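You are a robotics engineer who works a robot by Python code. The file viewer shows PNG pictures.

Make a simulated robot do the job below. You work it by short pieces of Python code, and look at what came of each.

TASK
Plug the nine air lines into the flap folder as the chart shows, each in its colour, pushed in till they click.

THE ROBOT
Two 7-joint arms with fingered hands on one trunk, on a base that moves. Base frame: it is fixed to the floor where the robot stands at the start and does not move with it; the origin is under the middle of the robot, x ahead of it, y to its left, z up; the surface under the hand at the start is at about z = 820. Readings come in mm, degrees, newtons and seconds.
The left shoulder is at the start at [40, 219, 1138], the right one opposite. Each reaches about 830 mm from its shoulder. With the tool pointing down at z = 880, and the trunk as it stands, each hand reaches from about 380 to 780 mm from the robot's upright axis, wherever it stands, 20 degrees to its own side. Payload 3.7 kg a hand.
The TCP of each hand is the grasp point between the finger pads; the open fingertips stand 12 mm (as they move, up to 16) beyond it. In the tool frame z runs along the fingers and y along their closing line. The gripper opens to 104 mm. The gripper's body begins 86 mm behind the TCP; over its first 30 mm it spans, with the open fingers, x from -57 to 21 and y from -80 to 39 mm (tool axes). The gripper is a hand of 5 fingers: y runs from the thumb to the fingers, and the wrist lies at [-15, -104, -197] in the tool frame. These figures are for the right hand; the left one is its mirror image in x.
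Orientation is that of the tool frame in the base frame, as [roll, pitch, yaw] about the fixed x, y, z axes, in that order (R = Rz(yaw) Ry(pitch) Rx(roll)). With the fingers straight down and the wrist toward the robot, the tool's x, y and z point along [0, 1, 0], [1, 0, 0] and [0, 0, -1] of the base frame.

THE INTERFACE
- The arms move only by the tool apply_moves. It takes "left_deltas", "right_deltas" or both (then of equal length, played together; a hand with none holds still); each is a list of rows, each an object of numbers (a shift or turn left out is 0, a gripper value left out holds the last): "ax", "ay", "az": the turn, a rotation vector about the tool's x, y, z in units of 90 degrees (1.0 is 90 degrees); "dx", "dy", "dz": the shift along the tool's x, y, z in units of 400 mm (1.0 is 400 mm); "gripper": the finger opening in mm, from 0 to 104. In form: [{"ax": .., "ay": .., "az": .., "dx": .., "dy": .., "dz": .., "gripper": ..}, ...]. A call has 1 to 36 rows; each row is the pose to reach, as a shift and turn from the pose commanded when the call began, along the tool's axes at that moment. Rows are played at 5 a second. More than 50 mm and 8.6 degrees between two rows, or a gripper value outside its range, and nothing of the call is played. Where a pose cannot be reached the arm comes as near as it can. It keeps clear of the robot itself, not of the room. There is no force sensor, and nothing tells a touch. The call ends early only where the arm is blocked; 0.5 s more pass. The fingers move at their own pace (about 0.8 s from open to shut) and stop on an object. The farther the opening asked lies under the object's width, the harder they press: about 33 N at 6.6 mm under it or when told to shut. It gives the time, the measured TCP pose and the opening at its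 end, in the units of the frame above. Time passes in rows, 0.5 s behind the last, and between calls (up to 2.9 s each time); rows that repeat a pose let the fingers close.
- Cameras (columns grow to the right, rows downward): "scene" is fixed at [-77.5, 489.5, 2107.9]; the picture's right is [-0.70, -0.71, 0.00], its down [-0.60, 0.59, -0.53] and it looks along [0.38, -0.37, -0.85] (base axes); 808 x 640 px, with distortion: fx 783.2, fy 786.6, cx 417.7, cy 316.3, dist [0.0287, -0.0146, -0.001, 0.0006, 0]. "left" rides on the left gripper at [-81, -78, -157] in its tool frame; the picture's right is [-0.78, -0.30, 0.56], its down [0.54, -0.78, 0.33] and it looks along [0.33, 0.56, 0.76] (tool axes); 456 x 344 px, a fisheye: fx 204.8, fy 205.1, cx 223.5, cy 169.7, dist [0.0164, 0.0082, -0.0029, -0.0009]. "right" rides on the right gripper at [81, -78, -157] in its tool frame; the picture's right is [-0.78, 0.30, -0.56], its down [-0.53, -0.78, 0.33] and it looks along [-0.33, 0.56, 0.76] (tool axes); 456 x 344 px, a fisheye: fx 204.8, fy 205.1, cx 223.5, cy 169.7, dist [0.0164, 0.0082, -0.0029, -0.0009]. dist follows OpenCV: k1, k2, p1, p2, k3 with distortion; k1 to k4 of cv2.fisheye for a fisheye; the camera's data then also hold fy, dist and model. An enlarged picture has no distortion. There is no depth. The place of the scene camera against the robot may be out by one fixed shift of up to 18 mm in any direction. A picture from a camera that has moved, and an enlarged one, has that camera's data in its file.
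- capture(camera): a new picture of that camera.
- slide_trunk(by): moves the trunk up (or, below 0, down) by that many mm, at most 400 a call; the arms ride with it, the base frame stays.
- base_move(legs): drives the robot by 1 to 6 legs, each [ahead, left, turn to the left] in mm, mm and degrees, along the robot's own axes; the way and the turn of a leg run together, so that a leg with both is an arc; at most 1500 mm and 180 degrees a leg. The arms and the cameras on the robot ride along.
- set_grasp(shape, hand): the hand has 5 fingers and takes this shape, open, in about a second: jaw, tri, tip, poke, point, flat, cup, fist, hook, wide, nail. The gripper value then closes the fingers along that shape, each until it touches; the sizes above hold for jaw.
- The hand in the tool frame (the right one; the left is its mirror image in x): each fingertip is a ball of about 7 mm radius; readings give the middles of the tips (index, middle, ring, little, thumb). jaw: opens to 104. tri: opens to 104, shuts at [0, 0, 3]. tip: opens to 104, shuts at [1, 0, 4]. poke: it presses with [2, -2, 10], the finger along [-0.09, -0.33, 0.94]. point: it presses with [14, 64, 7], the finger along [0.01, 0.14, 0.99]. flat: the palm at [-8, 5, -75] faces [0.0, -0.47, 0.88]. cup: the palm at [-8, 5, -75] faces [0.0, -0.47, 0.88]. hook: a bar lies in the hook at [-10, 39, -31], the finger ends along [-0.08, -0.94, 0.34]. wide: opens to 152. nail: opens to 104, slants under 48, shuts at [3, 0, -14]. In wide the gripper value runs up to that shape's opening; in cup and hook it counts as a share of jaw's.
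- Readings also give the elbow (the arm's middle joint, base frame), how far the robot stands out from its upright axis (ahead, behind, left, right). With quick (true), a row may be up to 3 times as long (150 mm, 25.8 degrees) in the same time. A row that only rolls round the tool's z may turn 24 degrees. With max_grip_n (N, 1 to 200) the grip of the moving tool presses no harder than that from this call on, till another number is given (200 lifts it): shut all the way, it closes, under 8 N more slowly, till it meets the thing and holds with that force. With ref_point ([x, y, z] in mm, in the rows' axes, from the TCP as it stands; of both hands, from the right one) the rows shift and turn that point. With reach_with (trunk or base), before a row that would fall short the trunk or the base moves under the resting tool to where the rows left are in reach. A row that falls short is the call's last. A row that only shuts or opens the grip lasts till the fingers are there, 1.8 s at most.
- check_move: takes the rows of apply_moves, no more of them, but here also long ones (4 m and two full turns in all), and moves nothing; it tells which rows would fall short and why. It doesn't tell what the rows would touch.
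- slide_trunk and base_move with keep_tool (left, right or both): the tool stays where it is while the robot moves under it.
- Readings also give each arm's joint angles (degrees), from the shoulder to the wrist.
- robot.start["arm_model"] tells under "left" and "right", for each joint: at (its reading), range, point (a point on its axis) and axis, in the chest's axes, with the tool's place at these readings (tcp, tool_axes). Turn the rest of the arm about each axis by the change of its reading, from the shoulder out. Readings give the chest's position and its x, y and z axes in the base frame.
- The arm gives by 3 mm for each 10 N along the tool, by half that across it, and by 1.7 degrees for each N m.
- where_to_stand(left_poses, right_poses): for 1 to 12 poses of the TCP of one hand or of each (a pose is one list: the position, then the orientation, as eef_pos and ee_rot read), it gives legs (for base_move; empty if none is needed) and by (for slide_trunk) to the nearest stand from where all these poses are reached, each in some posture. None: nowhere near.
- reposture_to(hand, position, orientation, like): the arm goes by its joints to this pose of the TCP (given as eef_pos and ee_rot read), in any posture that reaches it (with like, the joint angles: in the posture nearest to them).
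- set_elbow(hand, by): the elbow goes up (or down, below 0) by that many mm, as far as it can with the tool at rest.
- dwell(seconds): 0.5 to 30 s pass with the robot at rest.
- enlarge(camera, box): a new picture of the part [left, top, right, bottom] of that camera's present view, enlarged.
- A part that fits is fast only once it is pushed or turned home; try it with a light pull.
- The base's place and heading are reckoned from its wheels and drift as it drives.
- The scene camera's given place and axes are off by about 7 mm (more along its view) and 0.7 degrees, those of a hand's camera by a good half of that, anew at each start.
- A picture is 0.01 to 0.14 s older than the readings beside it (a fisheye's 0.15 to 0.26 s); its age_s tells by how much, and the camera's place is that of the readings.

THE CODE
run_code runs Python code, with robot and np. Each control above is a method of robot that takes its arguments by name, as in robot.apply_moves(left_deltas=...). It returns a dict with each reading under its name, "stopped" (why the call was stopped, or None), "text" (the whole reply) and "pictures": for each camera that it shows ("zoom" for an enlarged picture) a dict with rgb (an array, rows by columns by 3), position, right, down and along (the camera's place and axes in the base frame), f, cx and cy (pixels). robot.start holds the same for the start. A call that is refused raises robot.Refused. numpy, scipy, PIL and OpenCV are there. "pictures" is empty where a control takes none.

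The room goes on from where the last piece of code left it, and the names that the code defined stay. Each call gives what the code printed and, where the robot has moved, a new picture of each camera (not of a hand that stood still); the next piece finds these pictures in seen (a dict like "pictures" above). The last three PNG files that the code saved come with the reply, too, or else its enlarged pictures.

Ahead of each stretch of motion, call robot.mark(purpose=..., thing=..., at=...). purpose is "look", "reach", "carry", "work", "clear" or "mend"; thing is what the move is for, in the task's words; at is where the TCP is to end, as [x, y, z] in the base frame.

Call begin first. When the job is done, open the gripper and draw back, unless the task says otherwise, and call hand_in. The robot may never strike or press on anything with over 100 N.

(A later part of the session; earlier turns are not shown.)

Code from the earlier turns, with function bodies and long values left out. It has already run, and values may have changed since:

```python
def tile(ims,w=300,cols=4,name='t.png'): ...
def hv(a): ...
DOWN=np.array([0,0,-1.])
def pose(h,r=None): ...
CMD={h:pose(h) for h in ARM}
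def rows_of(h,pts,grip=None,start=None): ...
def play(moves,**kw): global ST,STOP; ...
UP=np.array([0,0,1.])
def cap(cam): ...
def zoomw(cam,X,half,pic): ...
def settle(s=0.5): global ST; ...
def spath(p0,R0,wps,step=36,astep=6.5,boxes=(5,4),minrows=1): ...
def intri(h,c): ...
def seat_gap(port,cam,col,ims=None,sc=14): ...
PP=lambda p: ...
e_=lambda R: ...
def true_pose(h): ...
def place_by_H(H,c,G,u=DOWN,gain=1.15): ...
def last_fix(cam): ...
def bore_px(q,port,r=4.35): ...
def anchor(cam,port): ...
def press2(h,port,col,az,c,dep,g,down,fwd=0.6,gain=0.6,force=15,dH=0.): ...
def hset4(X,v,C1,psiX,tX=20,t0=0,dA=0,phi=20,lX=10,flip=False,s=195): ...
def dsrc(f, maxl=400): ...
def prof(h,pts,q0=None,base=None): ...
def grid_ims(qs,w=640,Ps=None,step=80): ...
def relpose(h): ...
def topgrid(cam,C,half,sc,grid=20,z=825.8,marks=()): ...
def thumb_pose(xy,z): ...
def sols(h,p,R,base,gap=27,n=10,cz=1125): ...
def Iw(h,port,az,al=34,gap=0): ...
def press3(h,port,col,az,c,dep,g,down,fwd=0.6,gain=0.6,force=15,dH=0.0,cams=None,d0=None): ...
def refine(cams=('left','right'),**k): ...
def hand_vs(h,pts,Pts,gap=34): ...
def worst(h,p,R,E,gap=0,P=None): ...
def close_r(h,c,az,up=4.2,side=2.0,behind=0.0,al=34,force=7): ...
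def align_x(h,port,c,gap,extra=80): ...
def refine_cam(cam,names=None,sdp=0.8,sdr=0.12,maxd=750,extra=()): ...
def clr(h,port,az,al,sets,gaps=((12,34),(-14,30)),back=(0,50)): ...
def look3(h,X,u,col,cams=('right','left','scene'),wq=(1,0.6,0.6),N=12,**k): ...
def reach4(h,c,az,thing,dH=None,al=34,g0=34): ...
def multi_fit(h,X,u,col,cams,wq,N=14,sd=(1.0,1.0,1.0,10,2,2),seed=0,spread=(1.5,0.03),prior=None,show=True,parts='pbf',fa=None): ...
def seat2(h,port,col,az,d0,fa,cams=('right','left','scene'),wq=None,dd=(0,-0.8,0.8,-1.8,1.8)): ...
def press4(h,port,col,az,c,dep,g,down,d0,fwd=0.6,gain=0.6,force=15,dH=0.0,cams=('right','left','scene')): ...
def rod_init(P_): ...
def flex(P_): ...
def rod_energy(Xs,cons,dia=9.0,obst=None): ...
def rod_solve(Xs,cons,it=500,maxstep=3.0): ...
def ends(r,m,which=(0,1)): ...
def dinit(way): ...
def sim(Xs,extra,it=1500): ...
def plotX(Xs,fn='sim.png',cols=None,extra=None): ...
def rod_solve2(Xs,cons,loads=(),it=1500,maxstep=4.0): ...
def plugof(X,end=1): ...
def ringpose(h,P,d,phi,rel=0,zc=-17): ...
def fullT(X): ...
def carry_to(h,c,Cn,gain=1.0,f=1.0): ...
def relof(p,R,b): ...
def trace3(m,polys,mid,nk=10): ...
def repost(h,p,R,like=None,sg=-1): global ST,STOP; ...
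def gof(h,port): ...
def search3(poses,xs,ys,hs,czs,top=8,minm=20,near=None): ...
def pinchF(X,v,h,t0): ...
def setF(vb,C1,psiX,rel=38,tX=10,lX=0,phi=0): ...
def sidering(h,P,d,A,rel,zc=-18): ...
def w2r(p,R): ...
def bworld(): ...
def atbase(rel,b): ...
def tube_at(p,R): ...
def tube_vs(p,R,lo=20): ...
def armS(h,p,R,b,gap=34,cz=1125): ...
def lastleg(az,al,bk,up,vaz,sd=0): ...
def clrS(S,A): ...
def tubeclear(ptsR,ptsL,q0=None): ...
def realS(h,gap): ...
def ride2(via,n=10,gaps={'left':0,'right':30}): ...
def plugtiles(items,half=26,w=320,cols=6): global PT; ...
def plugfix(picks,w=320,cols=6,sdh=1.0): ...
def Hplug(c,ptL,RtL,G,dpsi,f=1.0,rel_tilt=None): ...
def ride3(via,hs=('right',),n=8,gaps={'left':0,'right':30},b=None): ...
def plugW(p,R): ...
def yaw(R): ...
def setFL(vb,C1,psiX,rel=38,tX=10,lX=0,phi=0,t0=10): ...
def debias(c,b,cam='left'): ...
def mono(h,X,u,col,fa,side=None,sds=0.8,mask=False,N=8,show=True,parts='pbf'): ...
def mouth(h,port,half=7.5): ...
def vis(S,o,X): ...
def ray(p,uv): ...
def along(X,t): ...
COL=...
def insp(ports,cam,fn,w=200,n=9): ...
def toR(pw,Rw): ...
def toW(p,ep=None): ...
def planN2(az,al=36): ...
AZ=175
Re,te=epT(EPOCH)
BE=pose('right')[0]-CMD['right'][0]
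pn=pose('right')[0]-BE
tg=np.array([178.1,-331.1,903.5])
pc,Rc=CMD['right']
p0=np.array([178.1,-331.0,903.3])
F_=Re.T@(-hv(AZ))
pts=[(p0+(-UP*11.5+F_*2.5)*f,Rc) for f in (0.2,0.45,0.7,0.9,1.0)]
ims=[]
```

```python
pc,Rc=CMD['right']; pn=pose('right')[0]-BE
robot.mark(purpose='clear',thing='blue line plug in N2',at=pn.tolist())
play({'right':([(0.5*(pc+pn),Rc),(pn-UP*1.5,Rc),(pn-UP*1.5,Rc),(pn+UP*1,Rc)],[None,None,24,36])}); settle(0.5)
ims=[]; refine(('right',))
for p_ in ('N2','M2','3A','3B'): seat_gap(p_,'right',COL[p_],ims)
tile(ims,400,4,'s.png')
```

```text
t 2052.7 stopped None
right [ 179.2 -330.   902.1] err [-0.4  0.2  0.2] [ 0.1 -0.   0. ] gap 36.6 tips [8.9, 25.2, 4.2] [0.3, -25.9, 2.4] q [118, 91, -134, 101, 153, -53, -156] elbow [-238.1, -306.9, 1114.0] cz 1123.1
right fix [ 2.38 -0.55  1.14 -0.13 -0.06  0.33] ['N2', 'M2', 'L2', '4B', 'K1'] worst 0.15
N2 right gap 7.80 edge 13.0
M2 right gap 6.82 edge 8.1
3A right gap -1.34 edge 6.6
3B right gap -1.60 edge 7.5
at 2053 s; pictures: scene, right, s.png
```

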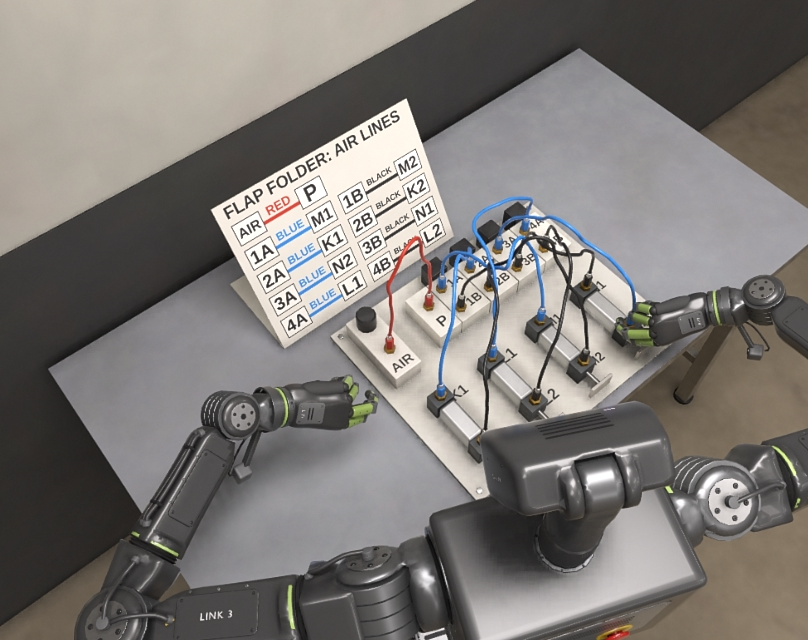

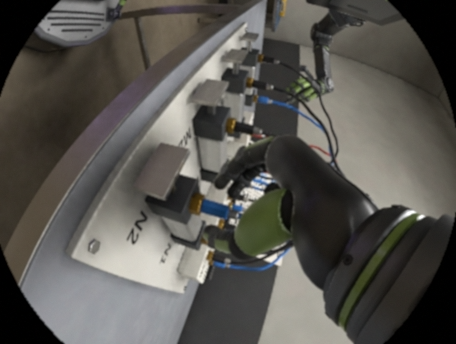

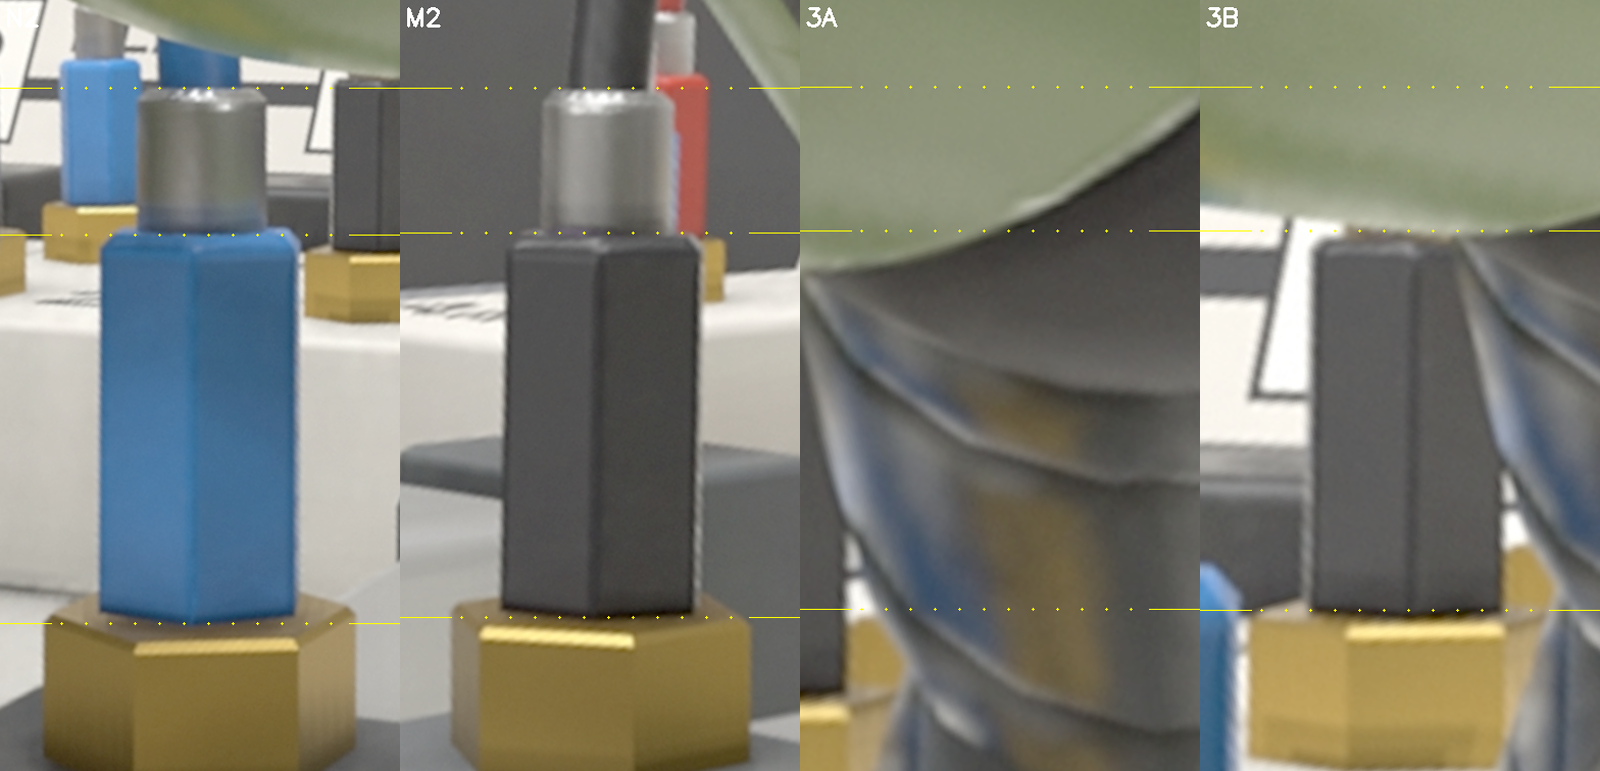

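```python
pc,Rc=CMD['right']; B=Re.T@hv(AZ)
pts=spath(pc,Rc,[(pc+B*40+UP*16,Rc),(pc+B*115+UP*75,Rc)],step=36)
gr=[36 if np.linalg.norm(p-pc)<35 else 70 for p,R in pts]
t_=robot.check_move(right_deltas=rows_of('right',pts,gr))['text']; print(t_[:60])
assert t_.startswith('every row')
robot.mark(purpose='clear',thing='blue line plug in N2',at=pts[-1][0].tolist())
play({'right':(pts,gr)},max_grip_n=200); settle(0.5)
refine(('right','left'))
ALLP=['AIR','P','1A','2A','3A','4A','1B','2B','3B','4B','K1','K2','L1','L2','M1','M2','N1','N2']
insp(ALLP,'right','a.png',210); insp(ALLP,'left','b.png',210)
r=zoomw('scene',np.array([380,-150,940.]),290,cap('scene')); tile([r[1]['rgb']],1400,1,'c.png')
```

```text
every row is in reach
right fingertips at the last pose, as 
t 2055.9 stopped None
right [  65.  -317.7  975.2] err [-0.2  0.6 -1.7] [-0.1 -0.2 -0.1] gap 67.5 tips [8.5, 42.1, 4.0] [-0.4, -42.9, 2.8] q [112, 114, -107, 110, 142, -75, -141] elbow [-332.5, -230.7, 1075.8] cz 1123.9
right fix [ 2.61 -1.3   2.14 -0.05 -0.01  0.41] ['N2', 'M2', 'N1', 'L2', 'M1', 'L1', '4B'] worst 0.1
left fix [-2.88  1.12 -0.32  0.1   0.03  0.39] ['AIR', 'K1', 'K2', 'L2', '1B'] worst 0.1
at 2056 s; pictures: scene, right, a.png, b.png, c.png
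```

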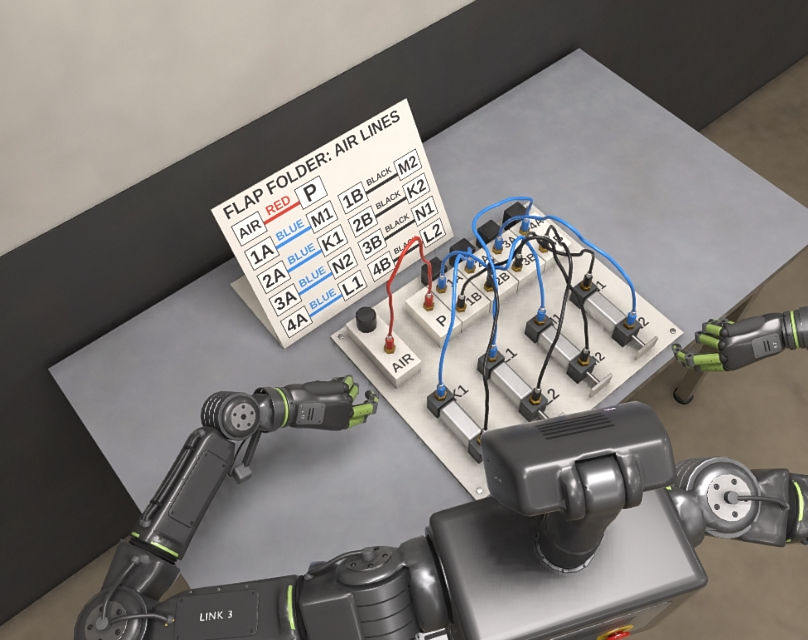

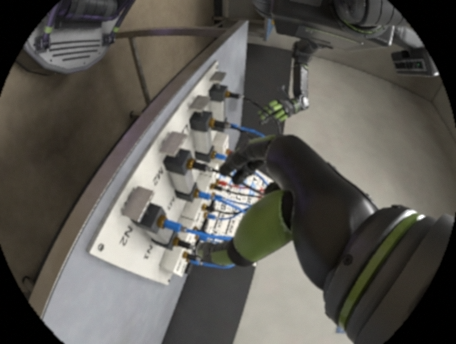

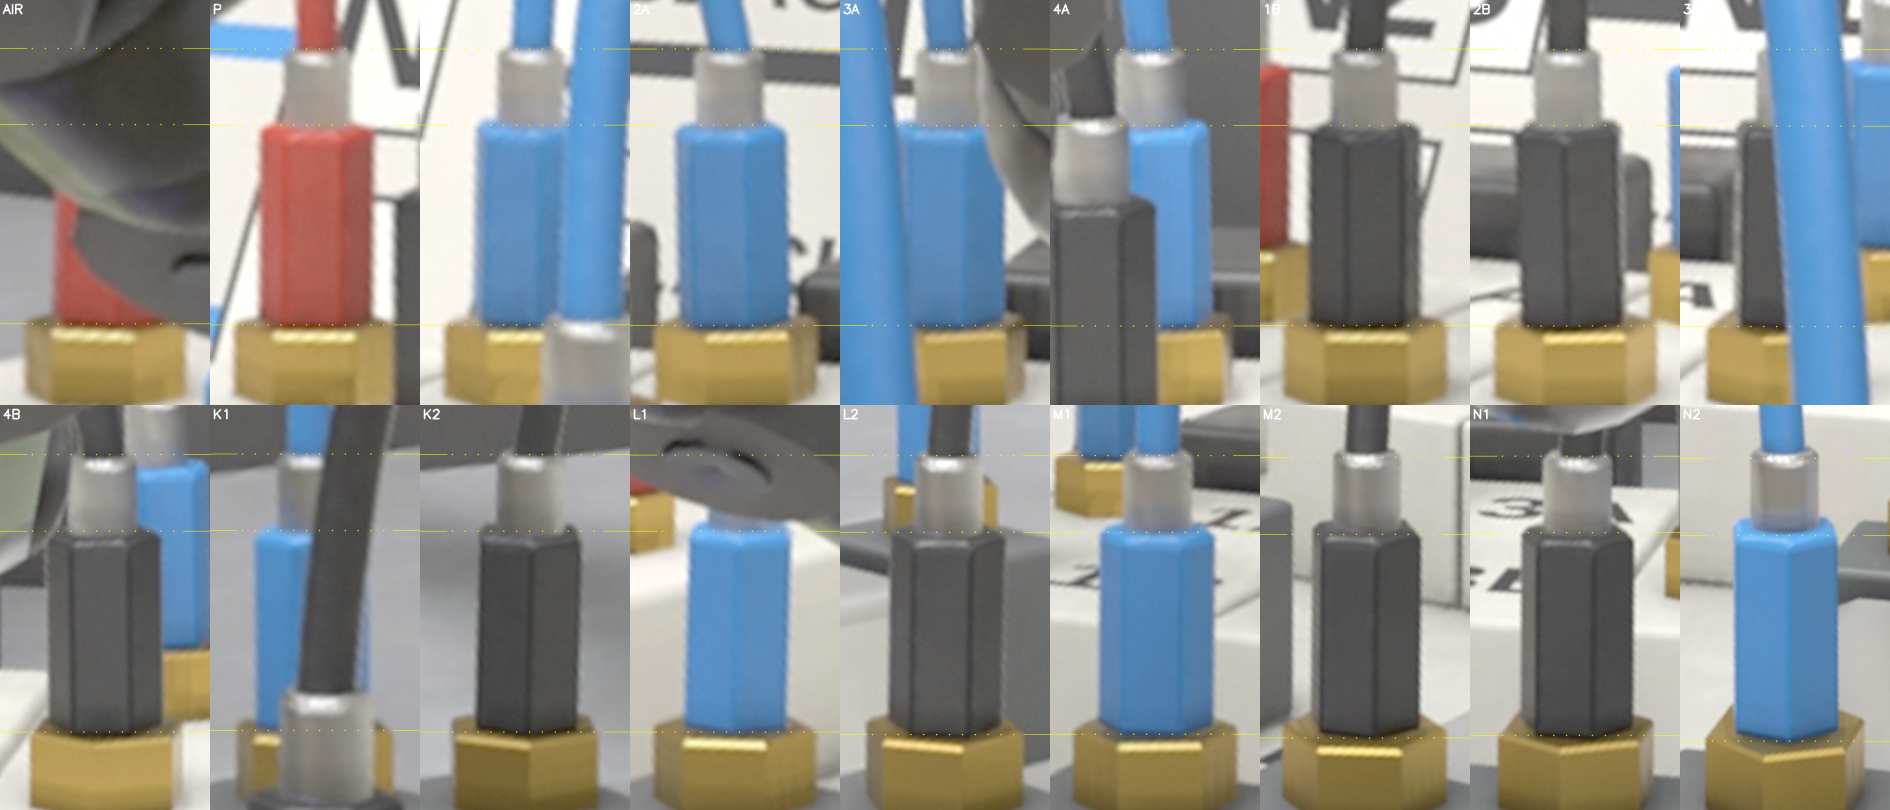

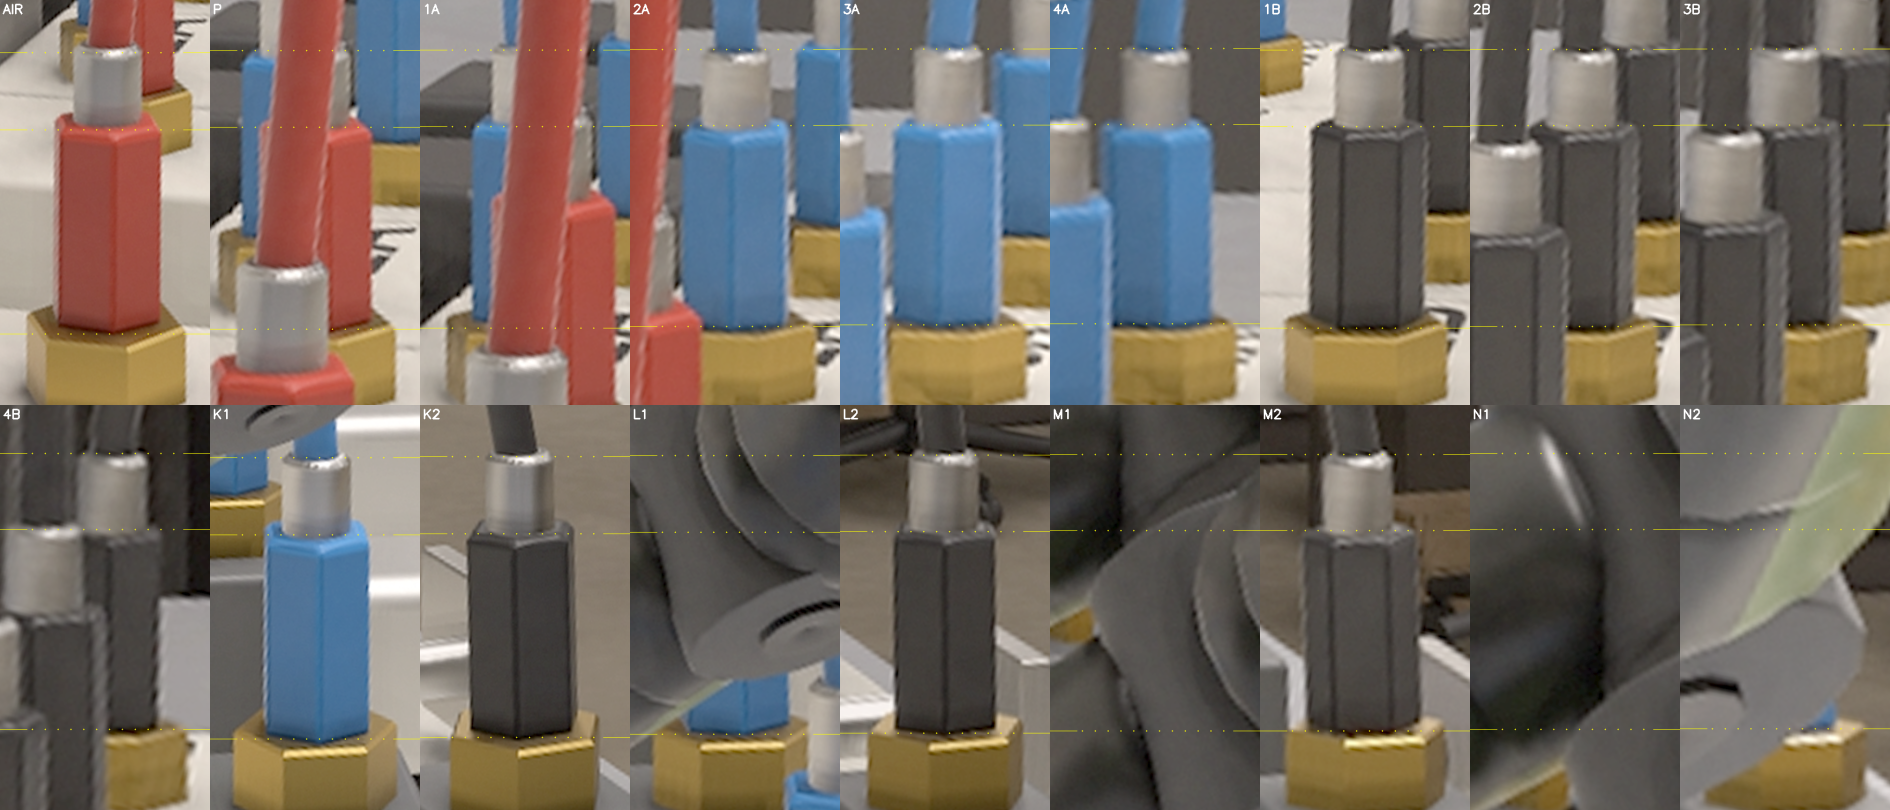

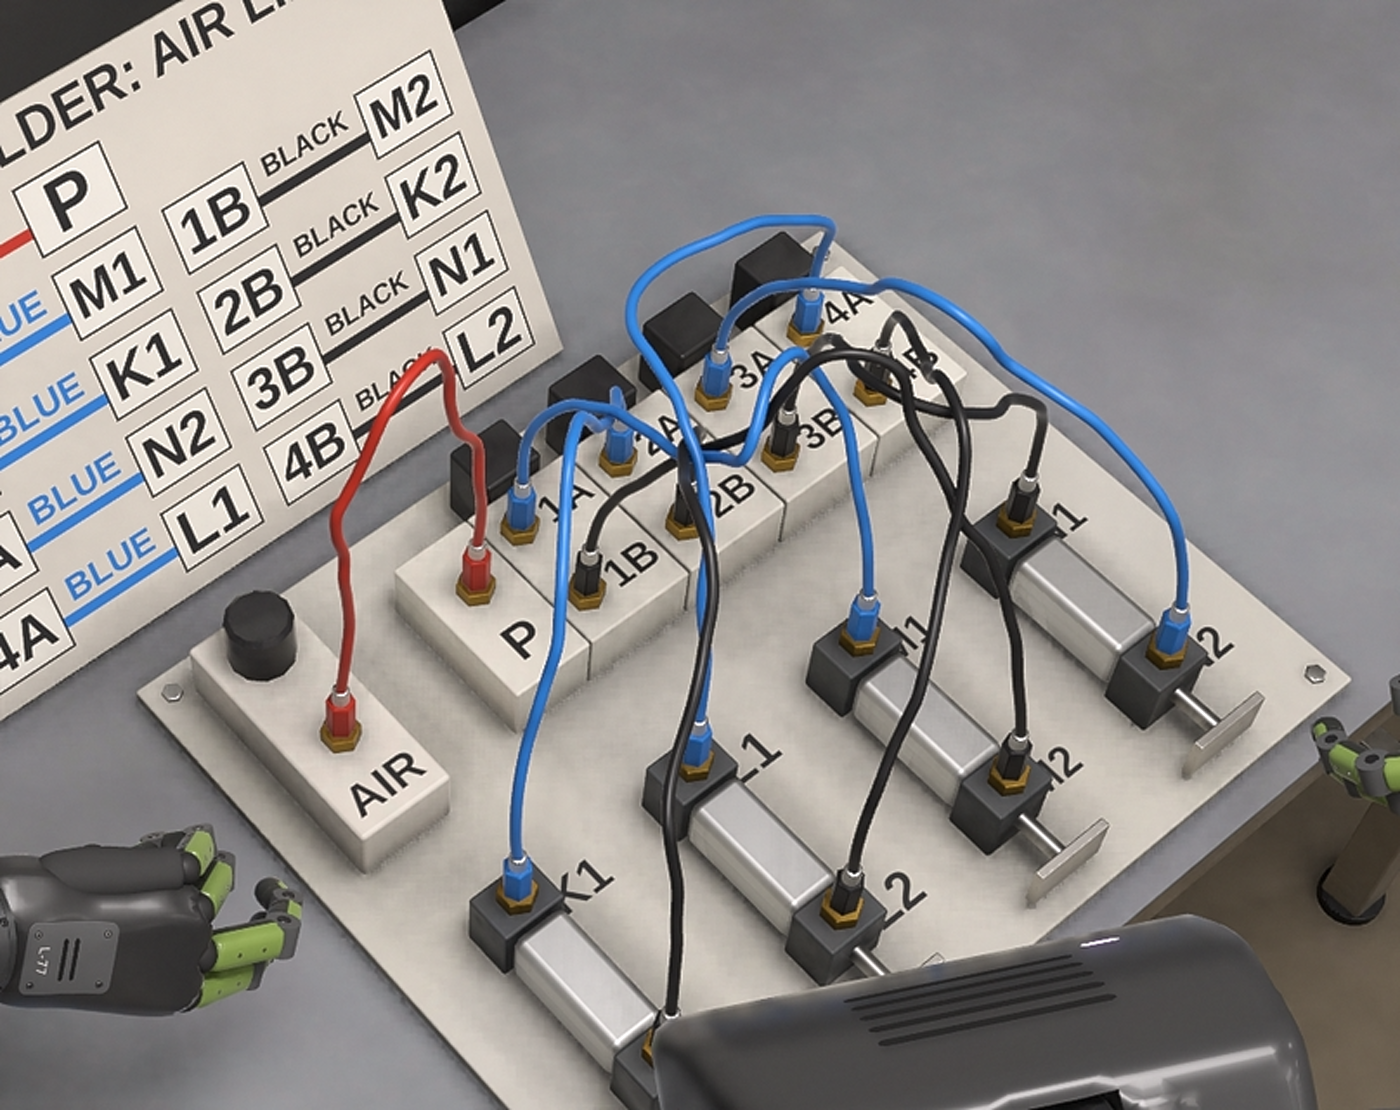

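Request:
hand_in()

```text
Handed in.
```

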